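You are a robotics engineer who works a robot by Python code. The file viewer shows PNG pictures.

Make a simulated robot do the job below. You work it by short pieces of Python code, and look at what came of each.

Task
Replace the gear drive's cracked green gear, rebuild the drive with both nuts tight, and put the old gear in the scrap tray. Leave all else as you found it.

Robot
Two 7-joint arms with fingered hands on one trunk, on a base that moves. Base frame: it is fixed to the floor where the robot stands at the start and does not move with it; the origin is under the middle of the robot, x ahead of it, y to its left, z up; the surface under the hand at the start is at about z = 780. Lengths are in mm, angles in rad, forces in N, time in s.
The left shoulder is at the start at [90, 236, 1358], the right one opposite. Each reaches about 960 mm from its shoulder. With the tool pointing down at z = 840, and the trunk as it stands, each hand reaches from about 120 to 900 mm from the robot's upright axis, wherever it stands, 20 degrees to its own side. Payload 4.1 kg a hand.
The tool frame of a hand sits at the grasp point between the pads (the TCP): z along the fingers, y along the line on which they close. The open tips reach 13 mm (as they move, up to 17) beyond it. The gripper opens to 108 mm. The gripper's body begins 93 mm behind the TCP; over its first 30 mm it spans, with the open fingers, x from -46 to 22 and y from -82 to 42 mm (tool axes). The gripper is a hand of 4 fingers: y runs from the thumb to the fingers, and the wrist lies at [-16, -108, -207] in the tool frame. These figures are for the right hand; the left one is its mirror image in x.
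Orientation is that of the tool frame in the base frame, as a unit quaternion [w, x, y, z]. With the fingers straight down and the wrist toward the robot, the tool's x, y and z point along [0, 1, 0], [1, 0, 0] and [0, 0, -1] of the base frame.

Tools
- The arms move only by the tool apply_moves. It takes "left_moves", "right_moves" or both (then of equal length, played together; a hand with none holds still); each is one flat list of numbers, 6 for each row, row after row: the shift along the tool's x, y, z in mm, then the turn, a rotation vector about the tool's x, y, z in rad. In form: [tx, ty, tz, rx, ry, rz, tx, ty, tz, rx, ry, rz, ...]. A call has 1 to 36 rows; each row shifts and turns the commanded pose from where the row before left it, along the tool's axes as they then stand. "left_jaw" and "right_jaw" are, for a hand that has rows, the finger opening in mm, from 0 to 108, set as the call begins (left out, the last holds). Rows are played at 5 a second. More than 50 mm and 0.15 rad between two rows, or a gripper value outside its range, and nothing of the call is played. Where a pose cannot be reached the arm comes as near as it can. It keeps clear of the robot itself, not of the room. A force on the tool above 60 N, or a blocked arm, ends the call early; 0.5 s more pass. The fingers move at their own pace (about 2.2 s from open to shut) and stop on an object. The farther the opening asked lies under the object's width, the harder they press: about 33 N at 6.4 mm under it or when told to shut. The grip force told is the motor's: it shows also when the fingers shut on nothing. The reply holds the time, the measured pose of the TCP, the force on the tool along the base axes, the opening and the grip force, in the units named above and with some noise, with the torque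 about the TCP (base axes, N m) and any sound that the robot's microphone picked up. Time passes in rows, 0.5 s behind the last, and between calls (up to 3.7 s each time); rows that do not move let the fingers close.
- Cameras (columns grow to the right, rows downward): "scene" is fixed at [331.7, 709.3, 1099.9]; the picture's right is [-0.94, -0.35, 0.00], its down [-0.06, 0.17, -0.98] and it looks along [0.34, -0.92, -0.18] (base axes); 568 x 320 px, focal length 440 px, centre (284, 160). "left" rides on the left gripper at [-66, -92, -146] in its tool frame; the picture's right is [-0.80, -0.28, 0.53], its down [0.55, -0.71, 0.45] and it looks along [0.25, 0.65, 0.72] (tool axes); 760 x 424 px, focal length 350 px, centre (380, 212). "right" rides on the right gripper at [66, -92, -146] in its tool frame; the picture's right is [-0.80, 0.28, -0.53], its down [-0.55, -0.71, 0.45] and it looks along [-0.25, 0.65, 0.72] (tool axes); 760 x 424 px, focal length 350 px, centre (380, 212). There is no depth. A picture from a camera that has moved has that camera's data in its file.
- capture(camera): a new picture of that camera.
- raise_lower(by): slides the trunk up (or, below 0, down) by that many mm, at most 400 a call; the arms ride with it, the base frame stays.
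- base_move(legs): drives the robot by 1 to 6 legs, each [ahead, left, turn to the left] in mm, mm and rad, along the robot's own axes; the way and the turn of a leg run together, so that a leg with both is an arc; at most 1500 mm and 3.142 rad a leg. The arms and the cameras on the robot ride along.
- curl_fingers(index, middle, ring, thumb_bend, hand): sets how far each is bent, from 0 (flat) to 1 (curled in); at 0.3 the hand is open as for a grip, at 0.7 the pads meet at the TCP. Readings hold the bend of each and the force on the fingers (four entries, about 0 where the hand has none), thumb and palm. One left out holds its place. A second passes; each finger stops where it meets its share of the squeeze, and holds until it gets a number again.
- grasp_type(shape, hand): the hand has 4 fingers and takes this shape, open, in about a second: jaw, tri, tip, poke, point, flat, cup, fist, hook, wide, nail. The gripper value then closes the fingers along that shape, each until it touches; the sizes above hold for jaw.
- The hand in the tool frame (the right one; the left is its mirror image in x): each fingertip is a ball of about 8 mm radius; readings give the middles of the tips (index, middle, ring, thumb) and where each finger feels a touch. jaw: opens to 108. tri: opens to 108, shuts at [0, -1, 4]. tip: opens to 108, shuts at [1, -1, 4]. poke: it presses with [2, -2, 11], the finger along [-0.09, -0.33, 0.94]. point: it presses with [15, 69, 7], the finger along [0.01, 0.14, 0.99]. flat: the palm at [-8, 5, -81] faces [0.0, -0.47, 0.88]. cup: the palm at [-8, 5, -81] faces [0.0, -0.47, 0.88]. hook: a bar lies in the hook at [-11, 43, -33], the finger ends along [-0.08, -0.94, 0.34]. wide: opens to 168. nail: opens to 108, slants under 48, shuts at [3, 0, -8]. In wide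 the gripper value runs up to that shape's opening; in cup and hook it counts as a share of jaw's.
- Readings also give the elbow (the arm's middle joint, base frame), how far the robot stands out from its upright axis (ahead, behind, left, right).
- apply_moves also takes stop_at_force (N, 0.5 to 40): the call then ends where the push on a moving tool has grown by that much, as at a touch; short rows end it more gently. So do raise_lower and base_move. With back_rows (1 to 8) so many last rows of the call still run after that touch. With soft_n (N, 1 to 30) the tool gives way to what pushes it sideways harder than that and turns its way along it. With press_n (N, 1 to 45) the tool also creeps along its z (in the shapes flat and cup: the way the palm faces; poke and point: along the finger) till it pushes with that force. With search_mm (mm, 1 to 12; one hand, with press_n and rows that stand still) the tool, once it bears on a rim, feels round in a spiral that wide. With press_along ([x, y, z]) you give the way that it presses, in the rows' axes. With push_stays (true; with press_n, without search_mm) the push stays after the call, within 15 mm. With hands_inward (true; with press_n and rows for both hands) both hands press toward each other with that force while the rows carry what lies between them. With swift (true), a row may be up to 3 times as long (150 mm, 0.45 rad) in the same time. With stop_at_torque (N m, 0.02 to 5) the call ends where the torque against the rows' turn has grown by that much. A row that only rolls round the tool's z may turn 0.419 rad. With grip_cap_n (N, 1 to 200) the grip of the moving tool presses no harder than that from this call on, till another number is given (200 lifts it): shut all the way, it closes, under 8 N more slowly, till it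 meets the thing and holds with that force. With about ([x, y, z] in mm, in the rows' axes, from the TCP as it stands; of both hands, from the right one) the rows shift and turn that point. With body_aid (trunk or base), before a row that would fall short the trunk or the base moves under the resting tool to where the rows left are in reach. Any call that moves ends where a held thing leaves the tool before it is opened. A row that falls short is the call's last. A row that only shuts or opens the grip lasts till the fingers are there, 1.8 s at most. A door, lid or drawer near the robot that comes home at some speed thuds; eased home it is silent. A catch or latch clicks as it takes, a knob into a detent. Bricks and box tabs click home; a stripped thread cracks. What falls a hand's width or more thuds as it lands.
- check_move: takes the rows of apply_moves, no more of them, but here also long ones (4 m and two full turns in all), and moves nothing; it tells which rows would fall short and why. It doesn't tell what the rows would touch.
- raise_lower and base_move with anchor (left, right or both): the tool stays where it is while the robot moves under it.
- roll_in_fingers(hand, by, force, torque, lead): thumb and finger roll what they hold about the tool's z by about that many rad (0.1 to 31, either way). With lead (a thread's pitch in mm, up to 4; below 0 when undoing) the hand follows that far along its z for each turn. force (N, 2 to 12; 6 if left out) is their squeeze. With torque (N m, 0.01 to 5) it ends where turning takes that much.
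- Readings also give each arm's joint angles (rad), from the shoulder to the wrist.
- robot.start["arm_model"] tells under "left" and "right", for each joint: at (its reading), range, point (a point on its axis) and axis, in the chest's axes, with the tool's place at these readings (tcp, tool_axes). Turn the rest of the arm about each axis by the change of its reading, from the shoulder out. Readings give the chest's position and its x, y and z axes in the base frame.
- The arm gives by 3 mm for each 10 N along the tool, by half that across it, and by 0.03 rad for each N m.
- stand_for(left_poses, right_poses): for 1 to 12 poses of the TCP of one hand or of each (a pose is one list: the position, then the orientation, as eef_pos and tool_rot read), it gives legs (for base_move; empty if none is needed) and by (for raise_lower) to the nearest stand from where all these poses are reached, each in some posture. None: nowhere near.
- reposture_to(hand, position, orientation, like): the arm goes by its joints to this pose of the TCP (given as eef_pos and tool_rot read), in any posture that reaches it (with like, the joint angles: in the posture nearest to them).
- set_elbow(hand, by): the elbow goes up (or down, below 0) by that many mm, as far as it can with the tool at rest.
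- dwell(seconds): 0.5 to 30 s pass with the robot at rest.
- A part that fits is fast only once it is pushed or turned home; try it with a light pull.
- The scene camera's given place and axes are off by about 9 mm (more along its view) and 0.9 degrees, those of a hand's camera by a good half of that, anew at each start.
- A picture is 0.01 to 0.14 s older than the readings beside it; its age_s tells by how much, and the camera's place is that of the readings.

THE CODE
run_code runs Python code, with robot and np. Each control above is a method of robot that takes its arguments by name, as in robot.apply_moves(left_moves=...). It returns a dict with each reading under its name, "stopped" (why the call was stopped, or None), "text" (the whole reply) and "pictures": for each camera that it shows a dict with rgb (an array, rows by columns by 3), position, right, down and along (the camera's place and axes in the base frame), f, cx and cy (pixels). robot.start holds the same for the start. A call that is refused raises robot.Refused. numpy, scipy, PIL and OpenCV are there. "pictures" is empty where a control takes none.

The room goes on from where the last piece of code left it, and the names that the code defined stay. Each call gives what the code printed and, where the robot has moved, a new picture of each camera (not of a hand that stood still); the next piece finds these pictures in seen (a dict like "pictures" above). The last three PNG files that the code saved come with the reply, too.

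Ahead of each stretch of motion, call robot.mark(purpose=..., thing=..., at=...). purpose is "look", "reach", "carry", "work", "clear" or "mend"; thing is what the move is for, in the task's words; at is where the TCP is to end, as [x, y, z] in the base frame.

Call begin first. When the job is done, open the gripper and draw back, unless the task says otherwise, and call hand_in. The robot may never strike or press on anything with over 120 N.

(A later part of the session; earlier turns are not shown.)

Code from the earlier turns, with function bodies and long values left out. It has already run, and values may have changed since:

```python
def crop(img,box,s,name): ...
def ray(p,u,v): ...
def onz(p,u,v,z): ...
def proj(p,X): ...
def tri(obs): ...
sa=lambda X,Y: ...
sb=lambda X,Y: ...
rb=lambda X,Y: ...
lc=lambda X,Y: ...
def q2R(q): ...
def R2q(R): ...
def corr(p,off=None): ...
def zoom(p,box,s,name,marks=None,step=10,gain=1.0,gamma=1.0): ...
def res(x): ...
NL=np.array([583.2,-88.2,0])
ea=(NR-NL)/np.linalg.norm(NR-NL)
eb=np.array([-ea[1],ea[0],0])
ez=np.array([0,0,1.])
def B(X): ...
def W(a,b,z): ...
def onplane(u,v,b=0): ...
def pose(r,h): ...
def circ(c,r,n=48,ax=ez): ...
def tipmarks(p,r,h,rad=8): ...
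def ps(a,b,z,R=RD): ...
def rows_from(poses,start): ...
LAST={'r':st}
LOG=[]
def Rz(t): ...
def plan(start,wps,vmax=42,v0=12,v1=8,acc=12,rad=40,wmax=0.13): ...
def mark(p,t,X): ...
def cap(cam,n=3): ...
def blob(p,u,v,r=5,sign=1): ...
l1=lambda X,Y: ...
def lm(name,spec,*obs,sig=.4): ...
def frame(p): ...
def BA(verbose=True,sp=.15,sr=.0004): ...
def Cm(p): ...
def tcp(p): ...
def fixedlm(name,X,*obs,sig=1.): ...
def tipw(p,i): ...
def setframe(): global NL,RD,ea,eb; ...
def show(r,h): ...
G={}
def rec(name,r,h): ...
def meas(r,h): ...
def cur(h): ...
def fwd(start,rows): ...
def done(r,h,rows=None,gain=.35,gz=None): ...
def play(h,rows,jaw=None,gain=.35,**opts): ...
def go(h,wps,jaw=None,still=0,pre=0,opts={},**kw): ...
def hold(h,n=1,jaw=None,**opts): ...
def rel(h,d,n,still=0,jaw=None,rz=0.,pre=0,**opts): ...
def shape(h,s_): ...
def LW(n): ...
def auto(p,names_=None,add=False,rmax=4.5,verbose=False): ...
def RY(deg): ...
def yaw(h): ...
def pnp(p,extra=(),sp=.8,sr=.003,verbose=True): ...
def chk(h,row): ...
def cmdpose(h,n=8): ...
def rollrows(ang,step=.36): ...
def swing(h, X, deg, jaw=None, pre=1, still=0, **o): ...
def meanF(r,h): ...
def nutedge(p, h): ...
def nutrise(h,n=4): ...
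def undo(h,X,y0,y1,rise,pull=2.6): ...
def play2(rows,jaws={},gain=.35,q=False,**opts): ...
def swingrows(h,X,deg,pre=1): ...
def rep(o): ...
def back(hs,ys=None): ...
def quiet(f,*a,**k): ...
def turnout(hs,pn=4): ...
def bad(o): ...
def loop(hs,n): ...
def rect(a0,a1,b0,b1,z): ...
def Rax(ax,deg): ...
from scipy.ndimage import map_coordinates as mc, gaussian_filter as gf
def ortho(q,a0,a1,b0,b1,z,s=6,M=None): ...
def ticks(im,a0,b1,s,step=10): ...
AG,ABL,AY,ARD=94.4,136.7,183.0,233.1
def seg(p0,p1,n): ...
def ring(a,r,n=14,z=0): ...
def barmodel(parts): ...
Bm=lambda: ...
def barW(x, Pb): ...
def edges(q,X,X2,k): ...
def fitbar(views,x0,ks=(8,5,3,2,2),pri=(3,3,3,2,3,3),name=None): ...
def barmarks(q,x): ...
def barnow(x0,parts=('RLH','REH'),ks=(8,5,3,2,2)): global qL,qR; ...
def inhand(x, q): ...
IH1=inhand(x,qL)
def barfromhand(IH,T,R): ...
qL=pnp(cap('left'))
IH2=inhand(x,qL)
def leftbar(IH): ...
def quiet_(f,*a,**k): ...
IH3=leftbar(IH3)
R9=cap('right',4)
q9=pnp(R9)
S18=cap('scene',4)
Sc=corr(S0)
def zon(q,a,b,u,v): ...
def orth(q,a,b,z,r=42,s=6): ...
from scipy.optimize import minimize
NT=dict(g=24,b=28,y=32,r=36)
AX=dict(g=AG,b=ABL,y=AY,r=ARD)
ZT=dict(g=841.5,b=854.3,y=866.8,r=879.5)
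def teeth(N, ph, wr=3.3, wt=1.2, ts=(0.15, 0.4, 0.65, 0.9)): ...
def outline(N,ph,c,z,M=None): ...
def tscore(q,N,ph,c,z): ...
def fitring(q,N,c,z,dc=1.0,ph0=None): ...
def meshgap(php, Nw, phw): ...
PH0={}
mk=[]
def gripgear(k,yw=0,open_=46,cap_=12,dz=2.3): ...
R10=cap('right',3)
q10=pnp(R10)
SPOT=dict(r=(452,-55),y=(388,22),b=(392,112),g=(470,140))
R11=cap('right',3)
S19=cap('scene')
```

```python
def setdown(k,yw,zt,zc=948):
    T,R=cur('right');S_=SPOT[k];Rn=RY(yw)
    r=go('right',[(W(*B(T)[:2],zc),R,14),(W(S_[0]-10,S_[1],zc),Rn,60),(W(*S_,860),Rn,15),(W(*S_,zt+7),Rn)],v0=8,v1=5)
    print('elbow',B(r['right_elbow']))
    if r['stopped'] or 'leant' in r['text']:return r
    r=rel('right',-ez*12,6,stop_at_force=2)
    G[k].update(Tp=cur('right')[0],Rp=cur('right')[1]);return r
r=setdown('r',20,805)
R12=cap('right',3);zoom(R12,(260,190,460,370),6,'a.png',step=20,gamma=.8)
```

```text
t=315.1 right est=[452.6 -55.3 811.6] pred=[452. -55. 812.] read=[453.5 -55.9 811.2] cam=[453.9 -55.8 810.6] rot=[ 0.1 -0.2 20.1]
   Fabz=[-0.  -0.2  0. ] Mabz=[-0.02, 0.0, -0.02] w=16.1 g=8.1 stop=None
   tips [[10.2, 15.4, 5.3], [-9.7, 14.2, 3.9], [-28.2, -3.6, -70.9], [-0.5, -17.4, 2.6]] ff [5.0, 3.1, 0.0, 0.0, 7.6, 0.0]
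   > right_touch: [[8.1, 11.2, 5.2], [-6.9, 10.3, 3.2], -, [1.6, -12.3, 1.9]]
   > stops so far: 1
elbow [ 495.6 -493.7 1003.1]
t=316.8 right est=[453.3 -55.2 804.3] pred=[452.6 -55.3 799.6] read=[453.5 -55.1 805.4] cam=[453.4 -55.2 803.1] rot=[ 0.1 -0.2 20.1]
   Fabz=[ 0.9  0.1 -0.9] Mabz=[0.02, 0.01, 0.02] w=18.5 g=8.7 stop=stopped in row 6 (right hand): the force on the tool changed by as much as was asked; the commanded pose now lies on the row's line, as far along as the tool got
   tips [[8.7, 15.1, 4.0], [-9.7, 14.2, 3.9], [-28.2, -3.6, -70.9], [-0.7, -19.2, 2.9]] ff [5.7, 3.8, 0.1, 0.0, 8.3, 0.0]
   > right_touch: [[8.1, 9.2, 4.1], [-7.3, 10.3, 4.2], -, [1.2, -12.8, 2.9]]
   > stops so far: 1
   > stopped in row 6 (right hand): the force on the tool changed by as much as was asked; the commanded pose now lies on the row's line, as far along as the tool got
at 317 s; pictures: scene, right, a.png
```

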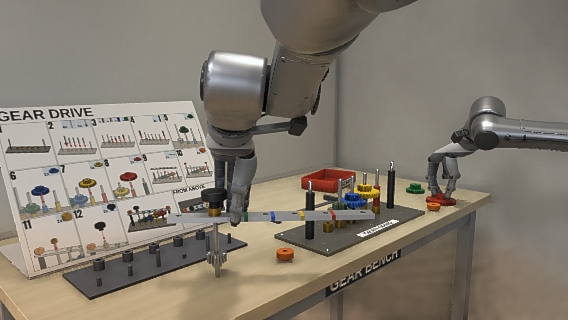

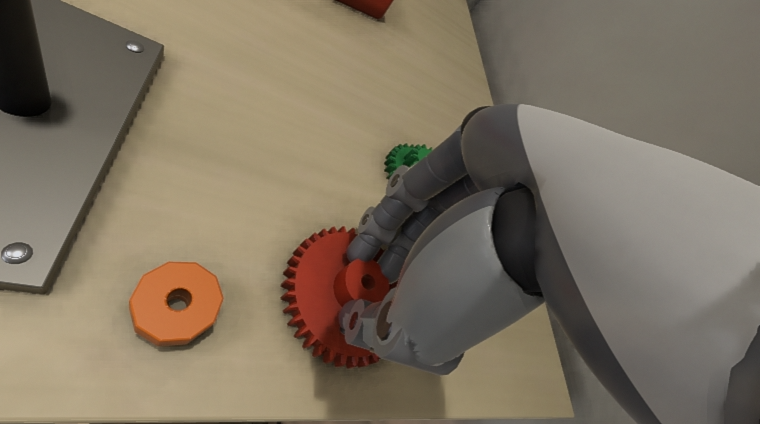

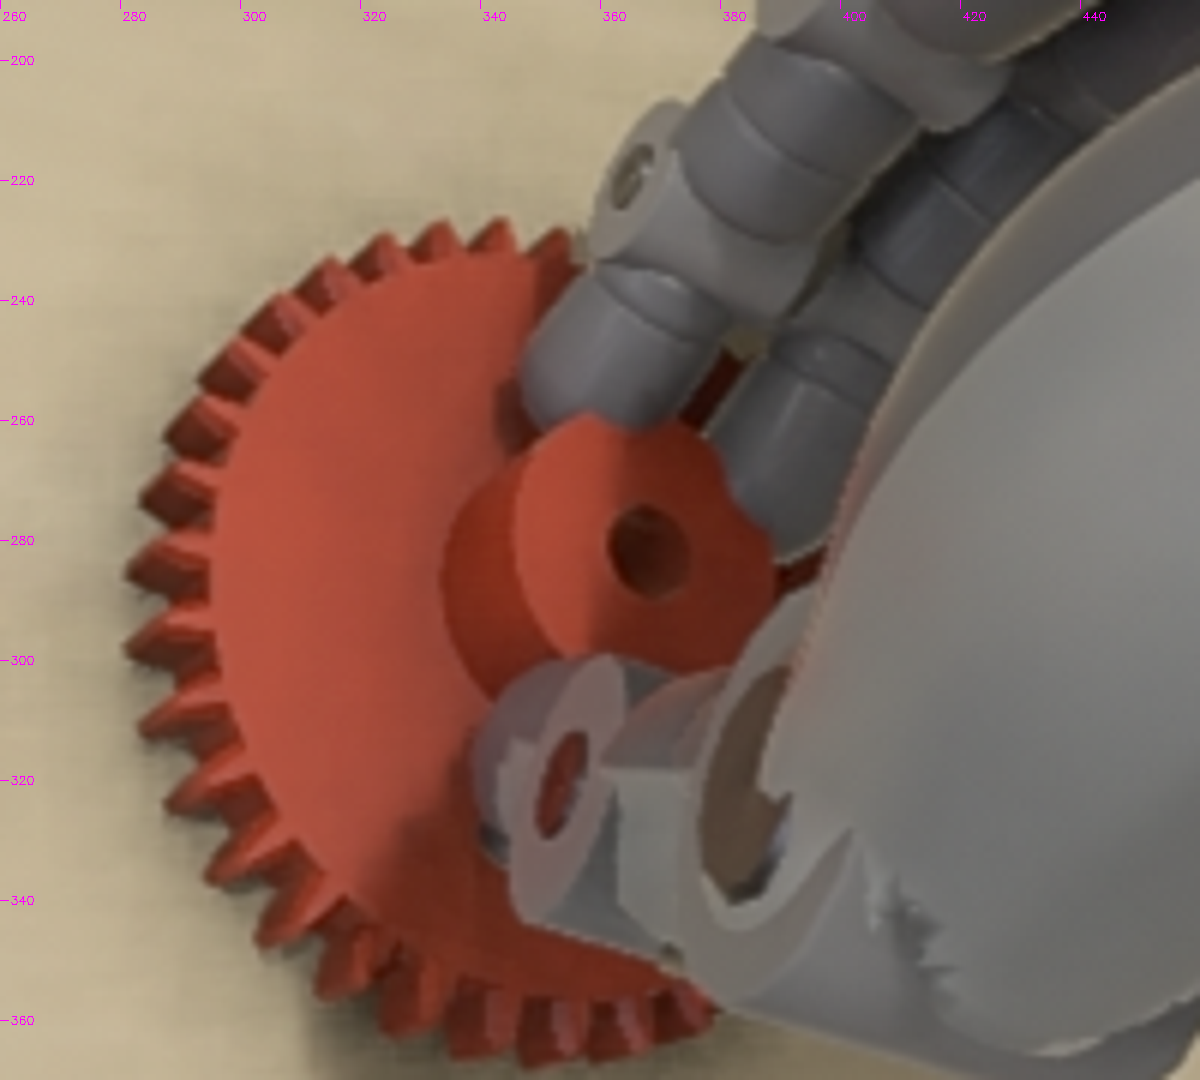

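```python
def togear(k,yw=0,dz=2.3,open_=50,zc=940):
    T,R=cur('right');Rn=RY(yw);X=W(AX[k],0,ZT[k]-dz)-Rn[:,1]*1.2;a0,b0,_=B(T)
    Xh=X.copy();Xh[2]=zc
    r=go('right',[(W(a0,b0,860),R,20),(W(a0-15,b0,zc),R,45),(Xh,Rn,25),(X+ez*16,Rn,5),(X,Rn)],jaw=open_,pre=1,v0=8,v1=4,acc=9)
    if r['stopped']:return r
    return hold('right',1,jaw=10,gain=0,grip_cap_n=12)
mark('reach','yellow gear',W(AY,-1,864.5))
r=togear('y')
R13=cap('right',3);q=pnp(R13);S19=cap('scene');G['y']=dict(T=cur('right')[0],R=cur('right')[1],q=q)
zoom(R13,(260,190,460,370),6,'a.png',step=20,gamma=.8)
zoom(S19,(335,130,410,225),12,'b.png',gamma=.7)
```

```text
t=321.9 right est=[182.6  -1.6 865.1] pred=[183.   -1.2 864.5] read=[181.6  -2.3 866.1] cam=[182.2  -2.4 866.2] rot=[-0.   0.1  0.2]
   Fabz=[-0.  -0.4 -0.3] Mabz=[-0.0, -0.02, 0.02] w=48.2 g=0.0 stop=None
   tips [[8.8, 32.7, 5.1], [-9.1, 33.1, 3.2], [-27.4, -6.5, -60.7], [-3.0, -33.3, 2.2]] ff [0.0, 0.0, 0.0, 0.0, 0.0, 0.0]
   > stops so far: 1
t=323.4 right est=[182.6  -1.6 865.1] pred=[182.6  -1.6 865.1] read=[181.8  -1.8 865.8] cam=[181.7  -2.3 864.8] rot=[ 0.   0.  -0.3]
   Fabz=[ 0.2  0.3 -0.7] Mabz=[0.0, -0.01, 0.01] w=24.6 g=12.1 stop=None
   tips [[10.1, 18.9, 3.9], [-8.5, 19.0, 4.3], [-26.4, -7.2, -64.9], [-1.0, -19.9, 2.9]] ff [5.7, 5.7, 0.1, 0.1, 11.8, 0.0]
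   > right_touch: [[8.3, 13.6, 4.2], [-7.7, 14.0, 3.7], -, [-1.4, -14.4, 3.6]]
   > stops so far: 1
pnp n 6 cost 0.7 TCP [182.2  -2.4 865.5] rot [0.0, -0.02, -0.19]
at 323 s; pictures: scene, right, a.png, b.png
```

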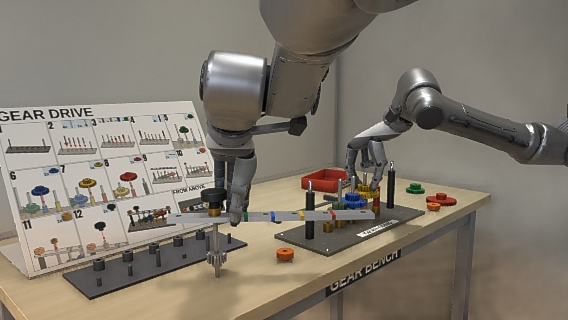

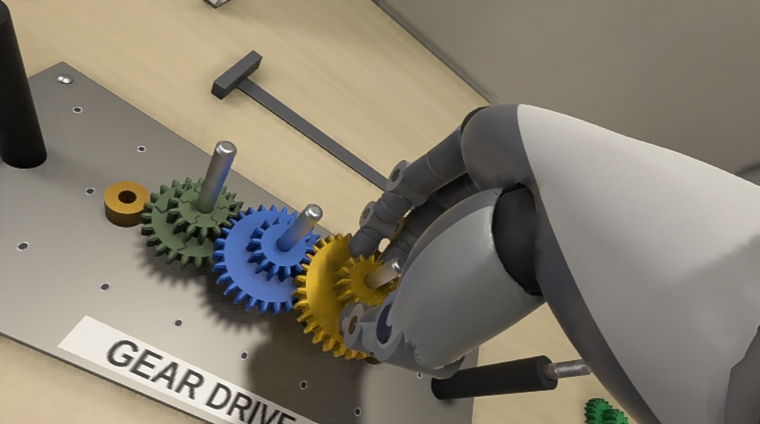

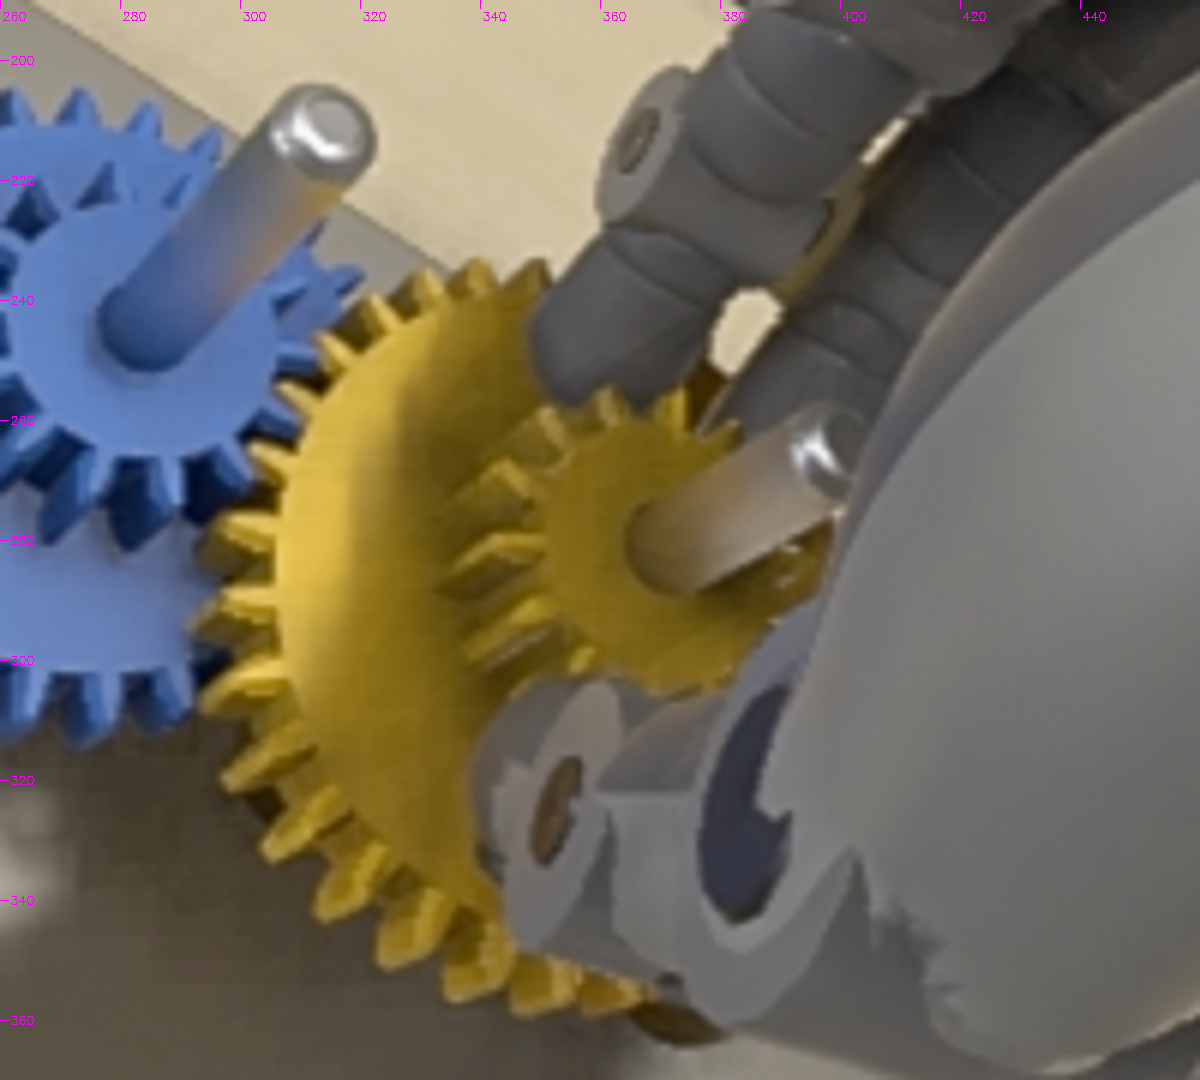

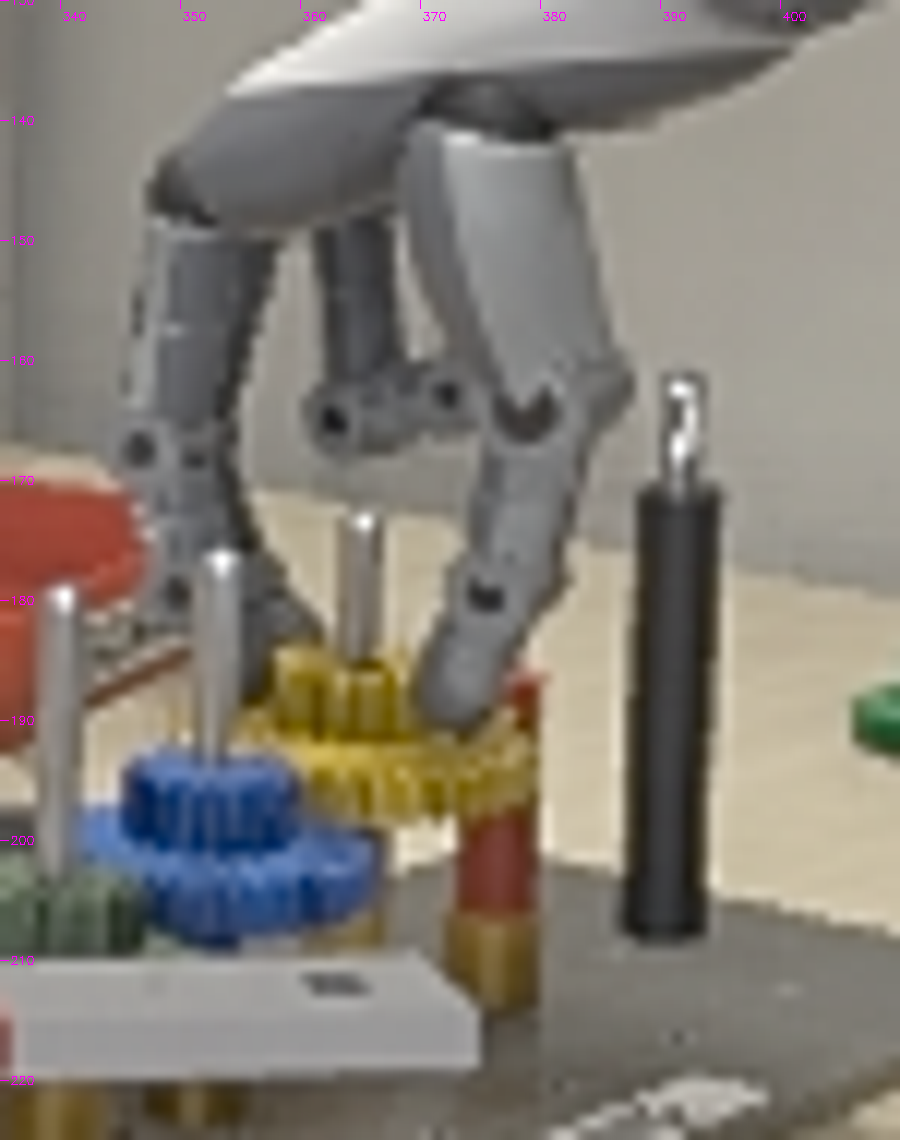

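```python
SREF=S18
def shafts_ok(k,name='b.png'):
    S_=cap('scene',3);u,v=proj(Sc,W(AX[k],0,894));u=int(u)
    def top(p):
        g=p['rgb'][int(v)-7:int(v)+9,u-1:u+2].astype(float).mean((1,2));return g
    zoom(S_,(325,130,410,225),11,name,[proj(Sc,W(AX[j],0,894)) for j in 'gbyr'],gamma=.7);return S_
mark('carry','yellow gear',W(*SPOT['y'],804))
r=rel('right',ez*(928-cur('right')[0][2]),12,gain=.2,stop_at_force=5)
S_=shafts_ok('y');R14=cap('right',3);zoom(R14,(260,190,460,370),5,'a.png',step=20,gamma=.8)
```

```text
t=326.5 right est=[182.4  -1.5 927.9] pred=[182.6  -1.6 928. ] read=[182.2  -0.7 928.2] cam=[181.2  -1.4 926.8] rot=[-0.1  0.  -0.3]
   Fabz=[ 0.   0.  -1.5] Mabz=[-0.01, 0.02, 0.0] w=22.5 g=11.9 stop=None
   tips [[9.9, 18.5, 4.0], [-8.5, 19.0, 4.3], [-27.9, -4.1, -71.8], [-1.0, -19.9, 2.9]] ff [6.8, 6.6, 0.0, 0.1, 12.4, 0.1]
   > right_touch: [[8.0, 14.3, 3.7], [-7.2, 15.2, 4.2], -, [-1.0, -14.7, 3.2]]
   > stops so far: 1
at 327 s; pictures: scene, right, b.png, a.png
```

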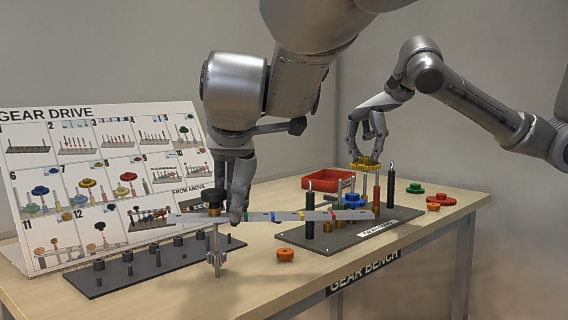

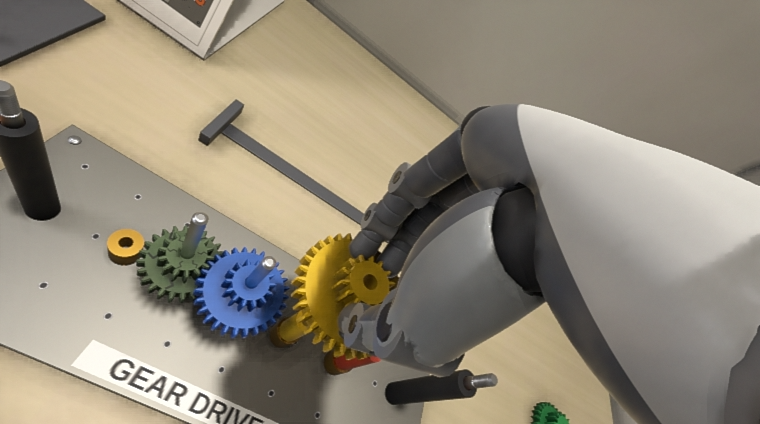

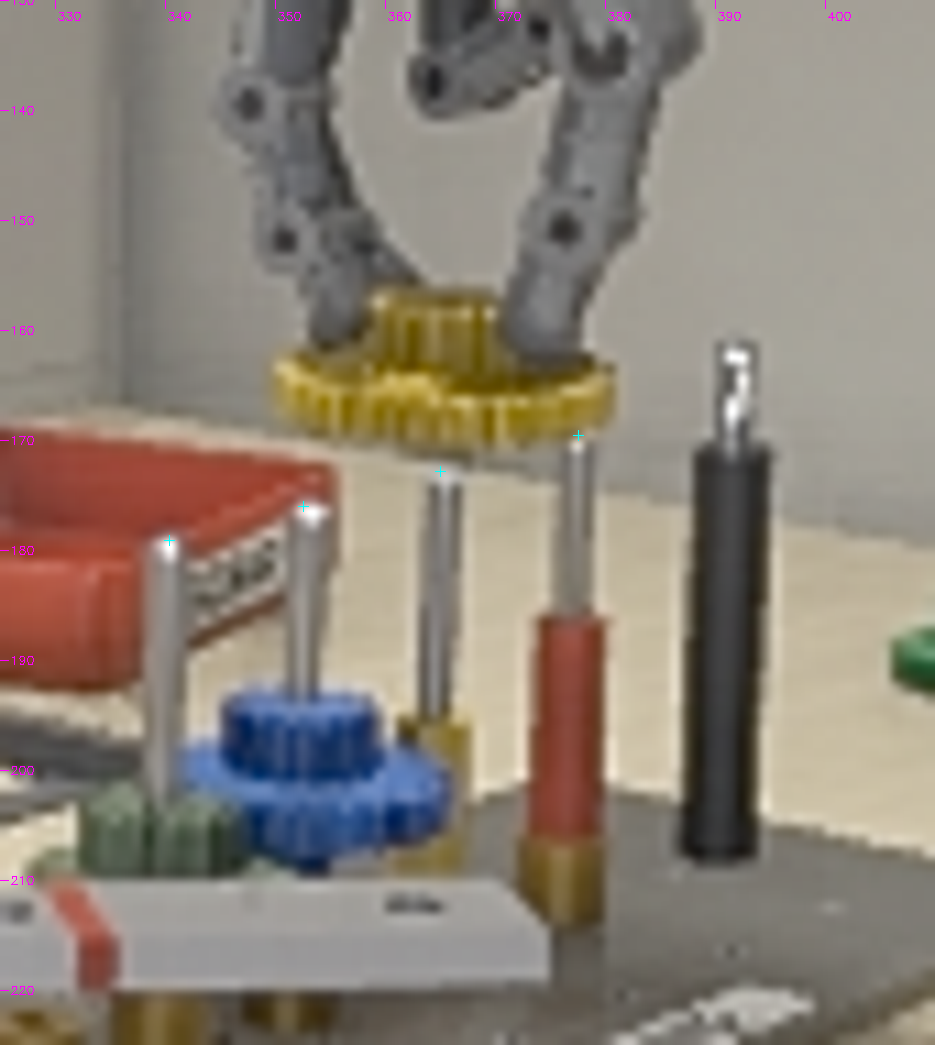

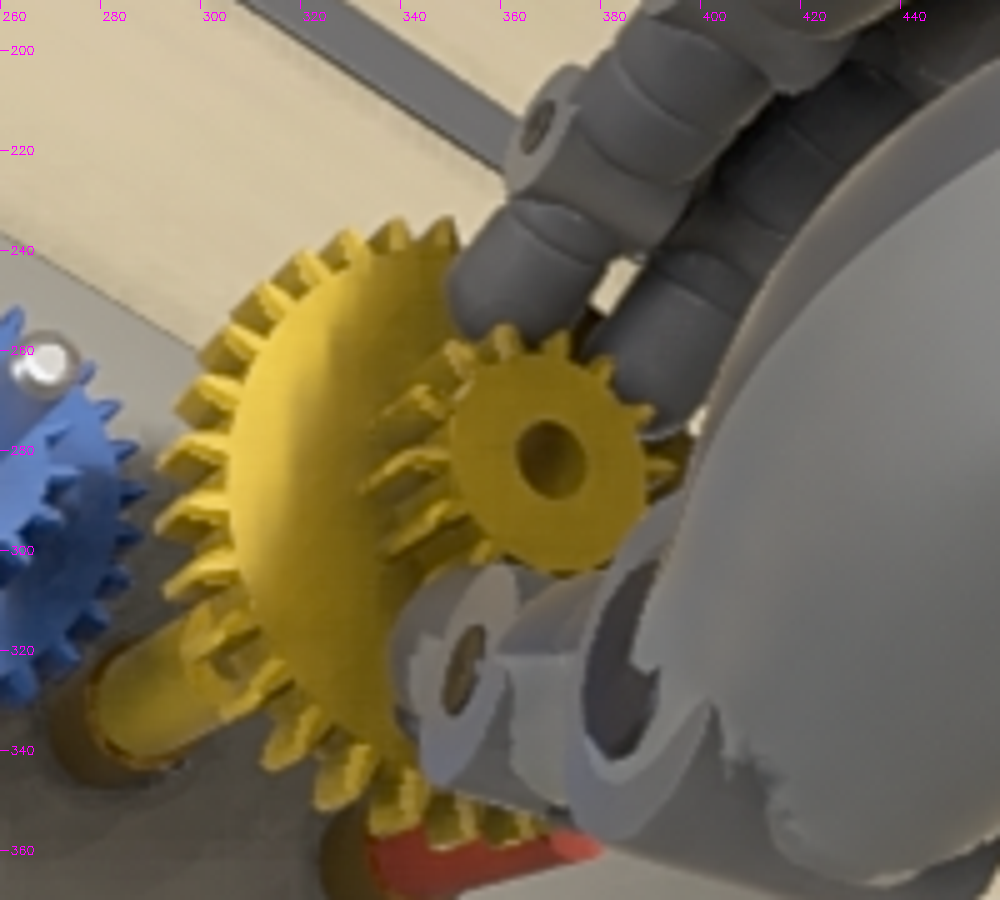

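```python
r=setdown('y',10,804.5)
assert r['stopped'] and 'force on the tool' in r['stopped'] and 802<r['Tm'][2]<807
mark('reach','blue gear',W(ABL,-1,852))
r=togear('b')
R13=cap('right',3);q=pnp(R13);S19=cap('scene');G['b']=dict(T=cur('right')[0],R=cur('right')[1],q=q)
zoom(R13,(260,190,460,370),6,'a.png',step=20,gamma=.8)
zoom(S19,(325,130,410,225),11,'b.png',gamma=.7)
```

```text
t=329.6 right est=[387.9  22.2 810.9] pred=[388.   22.  811.5] read=[386.8  22.6 810. ] cam=[388.7  22.4 809.5] rot=[-0.1  0.1  9.7]
   Fabz=[ 0.7  0.8 -0.8] Mabz=[0.01, 0.02, 0.02] w=22.2 g=12.1 stop=None
   tips [[9.9, 18.5, 4.0], [-8.5, 19.0, 4.3], [-27.9, -4.1, -71.8], [-1.0, -19.9, 2.9]] ff [6.8, 5.5, 0.0, 0.0, 12.3, 0.1]
   > right_touch: [[8.8, 14.1, 3.9], [-8.9, 13.7, 3.1], -, [-0.8, -14.7, 3.4]]
   > stops so far: 1
elbow [ 484.  -412.4  985.2]
t=331.2 right est=[387.7  21.3 804.1] pred=[387.9  22.2 798.9] read=[387.6  21.8 804.2] cam=[387.7  20.4 804. ] rot=[-0.1  0.1  9.7]
   Fabz=[0.5 1.1 0.4] Mabz=[-0.05, -0.01, 0.01] w=22.6 g=11.8 stop=stopped in row 6 (right hand): the force on the tool changed by as much as was asked; the commanded pose now lies on the row's line, as far along as the tool got
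   tips [[9.9, 18.5, 4.0], [-8.5, 19.0, 4.3], [-27.9, -4.1, -71.8], [-1.0, -19.9, 2.9]] ff [7.3, 5.9, 0.0, 0.0, 12.8, 0.0]
   > right_touch: [[8.6, 13.2, 4.8], [-8.2, 14.0, 3.7], -, [-1.4, -14.2, 2.8]]
   > stops so far: 1
   > stopped in row 6 (right hand): the force on the tool changed by as much as was asked; the commanded pose now lies on the row's line, as far along as the tool got
t=336.1 right est=[136.6  -1.1 852.1] pred=[136.7  -1.2 852. ] read=[136.6  -0.8 853. ] cam=[136.4  -1.1 851.7] rot=[ 0.  -0.   0.3]
   Fabz=[-0.2  0.  -0.7] Mabz=[0.01, -0.0, -0.03] w=49.5 g=0.1 stop=None
   tips [[9.5, 33.4, 4.9], [-9.3, 31.9, 5.2], [-26.8, -7.9, -59.7], [-2.2, -32.2, 3.5]] ff [0.0, 0.0, 0.0, 0.0, 0.0, 0.0]
   > stops so far: 1
t=337.6 right est=[136.6  -1.1 852.1] pred=[136.6  -1.1 852.1] read=[136.9  -0.7 853.1] cam=[136.6  -1.  851.7] rot=[0.  0.  0.4]
   Fabz=[0.2 0.1 0.5] Mabz=[0.0, -0.01, -0.05] w=24.2 g=11.5 stop=None
   tips [[9.1, 17.2, 3.6], [-9.5, 19.4, 3.6], [-26.7, -8.0, -66.3], [-0.9, -19.0, 2.1]] ff [4.7, 3.7, 0.0, 0.0, 8.6, 0.0]
   > right_touch: [[7.8, 12.4, 4.1], [-7.8, 13.4, 4.1], -, [-0.4, -15.3, 2.5]]
   > stops so far: 1
pnp n 9 cost 1.0 TCP [136.8  -1.5 852.5] rot [0.03, -0.02, 0.41]
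at 338 s; pictures: scene, right, left, a.png, b.png
```

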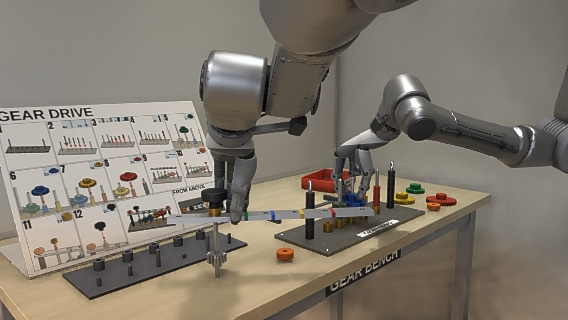

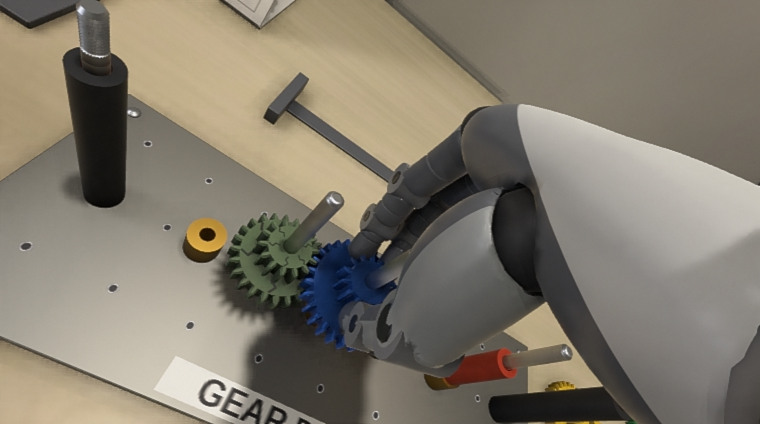

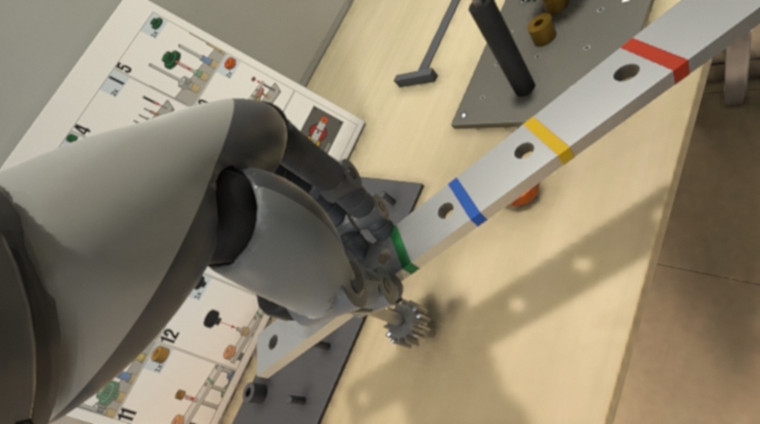

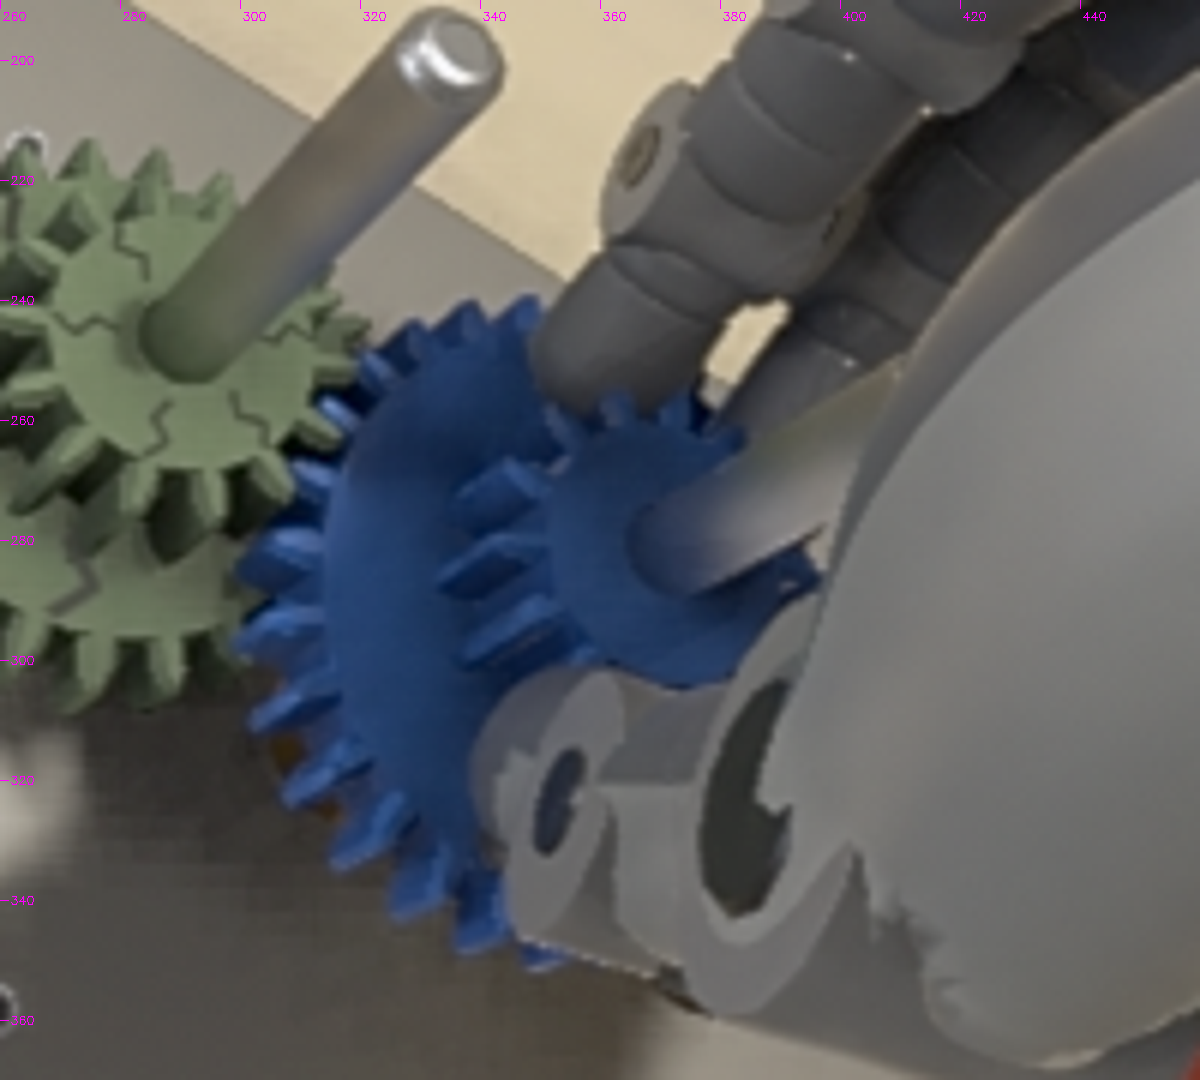

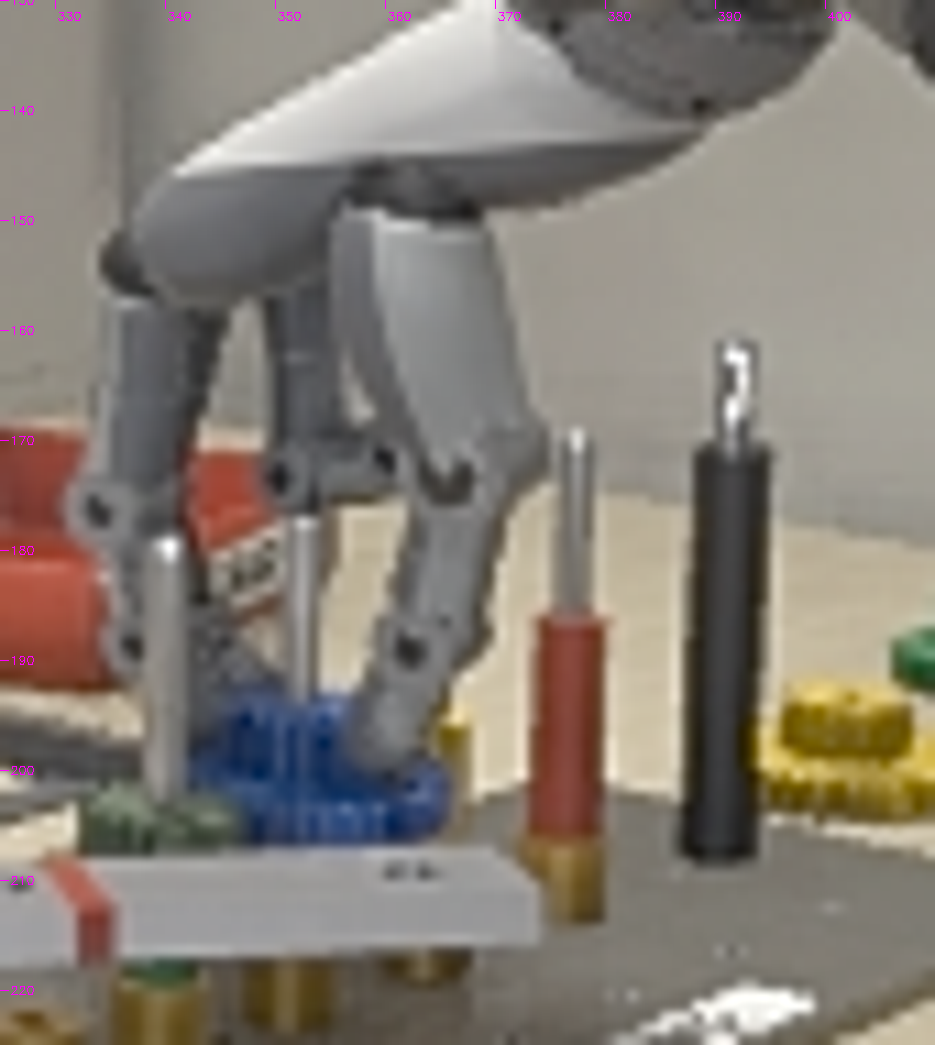

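```python
IH3=leftbar(IH3);r_=LAST['r'];print(r_['left_wrist_force'],r_['left_torque'],r_['left_grip_force'],r_['left_fingertips'],r_['left_finger forces'],r_['left_touch'])
mark('carry','blue gear',W(*SPOT['b'],804))
r=rel('right',ez*(928-cur('right')[0][2]),15,gain=.2,stop_at_force=5)
S_=shafts_ok('b');IH3=leftbar(IH3)
u,v=proj(Sc,W(-223.6,3,790));zoom(S_,(int(u)-40,int(v)-105,int(u)+40,int(v)+15),8,'a.png',gamma=.8)
```

```text
bar [-290.1  -24.    -1.8   12.    -4.7  -40.3]
   in hand: p [-11.7   4.   -0.3] ang [9.22, -5.57, 0.17]
[0.1, -1.1, -0.9] [-0.03, -0.01, -0.01] 13.1 [[-10.5, 22.2, 6.0], [8.6, 20.3, 6.2], [28.5, 32.2, -0.6], [-1.0, -10.8, 4.4]] [5.9, 7.5, 0.0, 0.0, 13.5, 0.1] [[-11.0, 19.0, 7.1], [9.3, 18.4, 6.7], None, [-0.6, -8.8, 4.3]]
t=341.1 right est=[136.4  -0.8 928.2] pred=[136.6  -1.1 928. ] read=[136.    0.4 929. ] cam=[135.2   0.9 928.7] rot=[-0.   0.   0.3]
   Fabz=[ 0.2 -0.5 -1.3] Mabz=[0.01, 0.02, -0.03] w=23.5 g=12.6 stop=None
   tips [[9.1, 17.2, 3.6], [-10.1, 19.2, 4.3], [-27.5, -4.1, -71.4], [-0.9, -19.0, 2.1]] ff [4.6, 4.6, 0.0, 0.1, 10.1, 0.0]
   > right_touch: [[8.7, 12.6, 4.1], [-8.8, 13.1, 2.6], -, [-0.9, -14.2, 2.4]]
   > stops so far: 1
   bar [-292.1  -25.7   -2.8   13.3   -5.2  -38.9]
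   in hand: p [-11.6   1.1   0. ] ang [10.61, -5.57, 1.51]
at 341 s; pictures: scene, right, b.png, a.png
```

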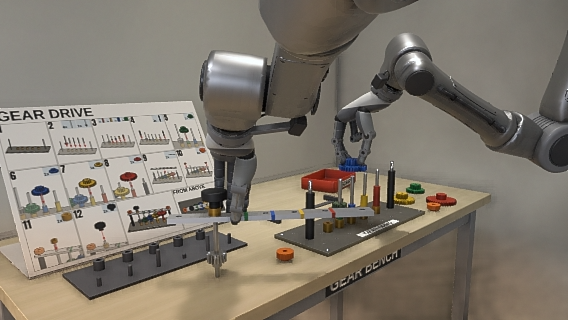

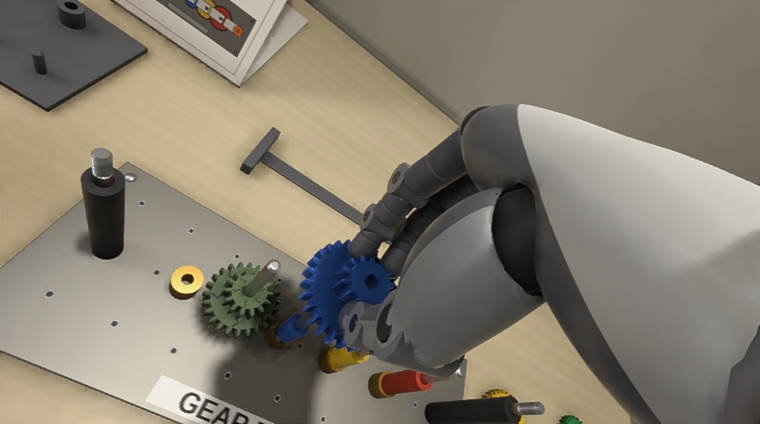

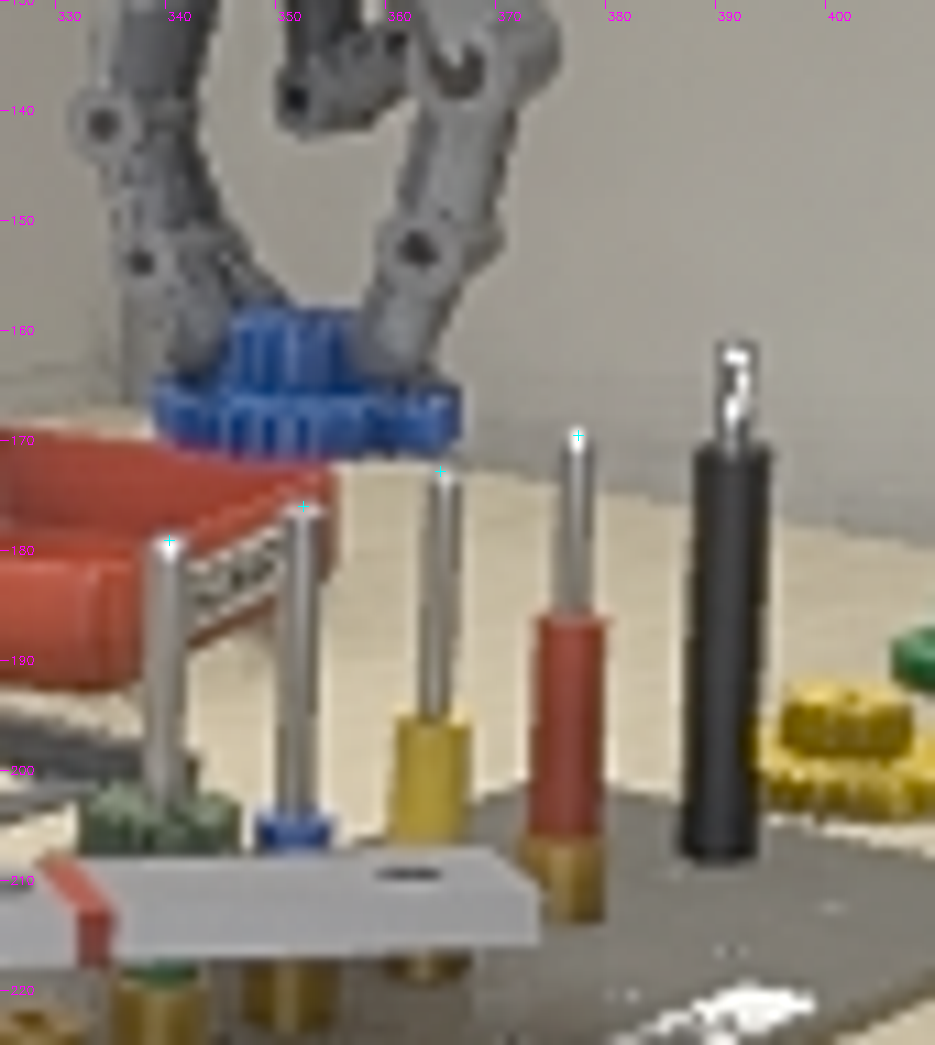

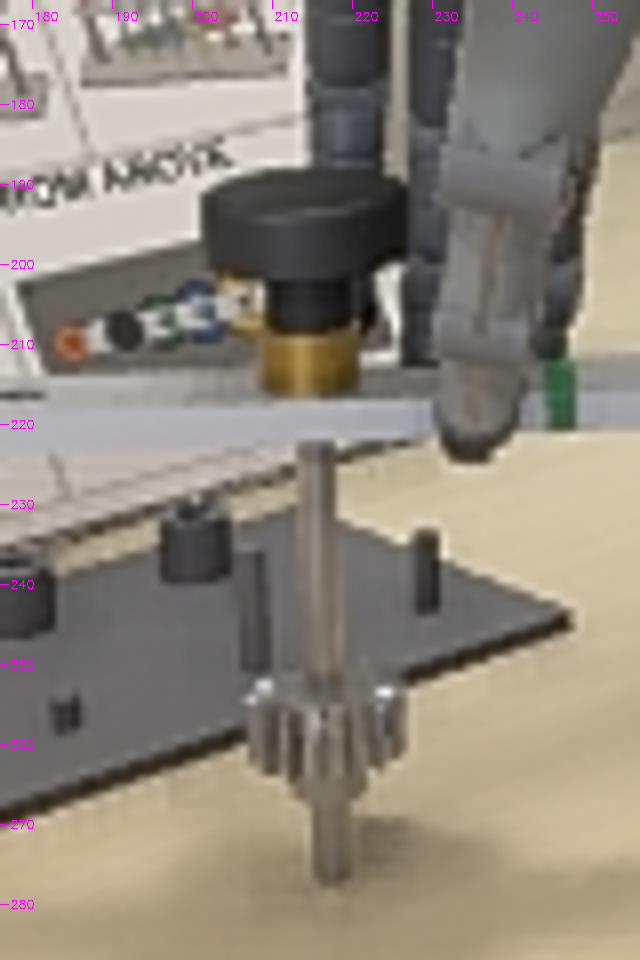

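```python
L20=cap('left',4);r_=LAST['r'];print(r_['left_wrist_force'],r_['left_torque'],r_['left_grip_force'],r_['left_fingertips'],r_['left_finger forces'],r_['left_touch'],r_['left_bend'])
for x_ in LOG[-14:]:print(x_['time'],x_['left_grip_force'],x_['left_fingertips'][0],x_['left_fingertips'][1],x_['left_fingertips'][3],x_['left_touch'],x_['left_bend'])
q=pnp(L20,verbose=False)
x=fitbar([(q,'RLH')],barfromhand((IH1[0]+[0,1.5,-.5],IH2[1]),q['T'],q['R']),ks=(3,3,2,2),pri=(2,2,2,1,2,2));inhand(x,q)
zoom(q,(320,180,500,360),5,'a.png',gamma=.7);zoom(qL,(320,180,500,360),5,'b.png',gamma=.7);zoom(q,(200,0,760,424),2.5,'c.png',barmarks(q,x),step=20)
```

```text
[0.2, 0.5, -0.4] [0.01, -0.02, 0.01] 13.5 [[-10.5, 22.2, 6.0], [8.6, 20.3, 6.2], [28.5, 32.2, -0.6], [-1.0, -10.8, 4.4]] [5.8, 7.7, 0.0, 0.0, 13.5, 0.0] [[-10.6, 19.1, 6.9], [8.8, 18.8, 7.0], None, [-1.2, -9.0, 4.3]] [0.56, 0.58, 0.53, 0.69]
306.1 15.2 [-11.2, 22.4, 6.9] [8.9, 23.1, 7.9] [0.0, -16.1, 5.1] [[-11.3, 18.4, 7.5], [8.9, 18.0, 6.9], None, [0.6, -9.8, 4.8]] [0.56, 0.57, 0.53, 0.68]
307.4 16.1 [-11.2, 22.4, 6.9] [8.9, 23.1, 7.9] [0.0, -16.1, 5.1] [[-10.8, 18.1, 6.5], [8.1, 16.9, 7.2], None, [-0.7, -9.7, 4.9]] [0.56, 0.57, 0.53, 0.68]
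308.9 15.2 [-11.2, 22.4, 6.9] [8.9, 23.1, 7.9] [0.0, -16.1, 5.1] [[-10.5, 18.0, 6.9], [8.6, 18.2, 6.0], None, [-0.5, -9.6, 4.7]] [0.56, 0.57, 0.53, 0.68]
312.2 15.8 [-11.2, 22.4, 6.9] [8.9, 23.1, 7.9] [0.0, -16.1, 5.1] [[-11.0, 18.2, 6.5], [9.1, 17.4, 6.8], None, [-0.4, -9.8, 4.9]] [0.56, 0.57, 0.53, 0.68]
315.1 15.8 [-11.2, 22.4, 6.9] [8.9, 23.1, 7.9] [0.0, -16.1, 5.1] [[-11.5, 18.4, 6.1], [9.3, 18.3, 7.3], None, [-0.4, -10.2, 4.3]] [0.56, 0.57, 0.53, 0.68]
316.8 15.1 [-11.2, 22.4, 6.9] [8.9, 23.1, 7.9] [0.0, -16.1, 5.1] [[-10.0, 17.7, 7.6], [8.6, 17.3, 7.1], None, [-0.6, -10.3, 5.4]] [0.56, 0.57, 0.53, 0.68]
321.9 16.2 [-11.2, 22.4, 6.9] [8.9, 23.1, 7.9] [0.0, -16.1, 5.1] [[-11.2, 17.5, 7.0], [9.8, 18.2, 6.9], None, [-0.2, -9.2, 4.6]] [0.56, 0.57, 0.53, 0.68]
323.4 15.3 [-11.2, 22.4, 6.9] [8.9, 23.1, 7.9] [0.0, -16.1, 5.1] [[-9.6, 17.1, 7.4], [8.8, 17.6, 7.1], None, [0.2, -9.7, 4.5]] [0.56, 0.57, 0.53, 0.68]
326.5 15.7 [-11.2, 22.4, 6.9] [8.9, 23.1, 7.9] [0.0, -16.1, 5.1] [[-11.0, 18.1, 7.1], [9.0, 18.2, 7.0], None, [0.2, -10.4, 5.3]] [0.56, 0.57, 0.53, 0.68]
329.6 15.8 [-11.2, 22.4, 6.9] [8.9, 23.1, 7.9] [0.0, -16.1, 5.1] [[-11.5, 17.8, 7.0], [9.0, 19.0, 6.2], None, [-0.4, -10.1, 5.6]] [0.56, 0.57, 0.53, 0.68]
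331.2 15.7 [-11.2, 22.4, 6.9] [8.9, 23.1, 7.9] [0.0, -16.1, 5.1] [[-10.9, 17.6, 7.0], [7.8, 17.5, 7.1], None, [0.3, -9.8, 4.8]] [0.56, 0.57, 0.53, 0.68]
336.1 15.5 [-11.2, 22.4, 6.9] [8.9, 23.1, 7.9] [0.0, -16.1, 5.1] [[-11.2, 18.0, 6.9], [8.7, 18.4, 7.4], None, [-0.3, -9.6, 4.6]] [0.56, 0.57, 0.53, 0.68]
337.6 13.1 [-10.5, 22.2, 6.0] [8.6, 20.3, 6.2] [-1.0, -10.8, 4.4] [[-11.0, 19.0, 7.1], [9.3, 18.4, 6.7], None, [-0.6, -8.8, 4.3]] [0.56, 0.58, 0.53, 0.69]
341.1 13.5 [-10.5, 22.2, 6.0] [8.6, 20.3, 6.2] [-1.0, -10.8, 4.4] [[-10.6, 19.1, 6.9], [8.8, 18.8, 7.0], None, [-1.2, -9.0, 4.3]] [0.56, 0.58, 0.53, 0.69]
bar [-289.61, -22.49, -3.59, -2.27, 0.11, -39.43] sd [0.12, 0.09, 0.12, 0.22, 0.08, 0.07] med 0.37 150
   hole offsets {'L': [-266.9, 40.8, -4.7], 'i': [-279.8, 5.0, -4.1], 'g': [-288.4, -19.2, -3.6], 'b': [-298.1, -46.0, -3.2], 'y': [-308.6, -75.4, -2.6], 'r': [-320.0, -107.2, -2.1], 'R': [-334.0, -146.4, -1.4]}
   in hand: p [-11.6   5.2   1.1] ang [-5.51, -5.94, 0.47]
at 341 s; pictures: a.png, b.png, c.png
```

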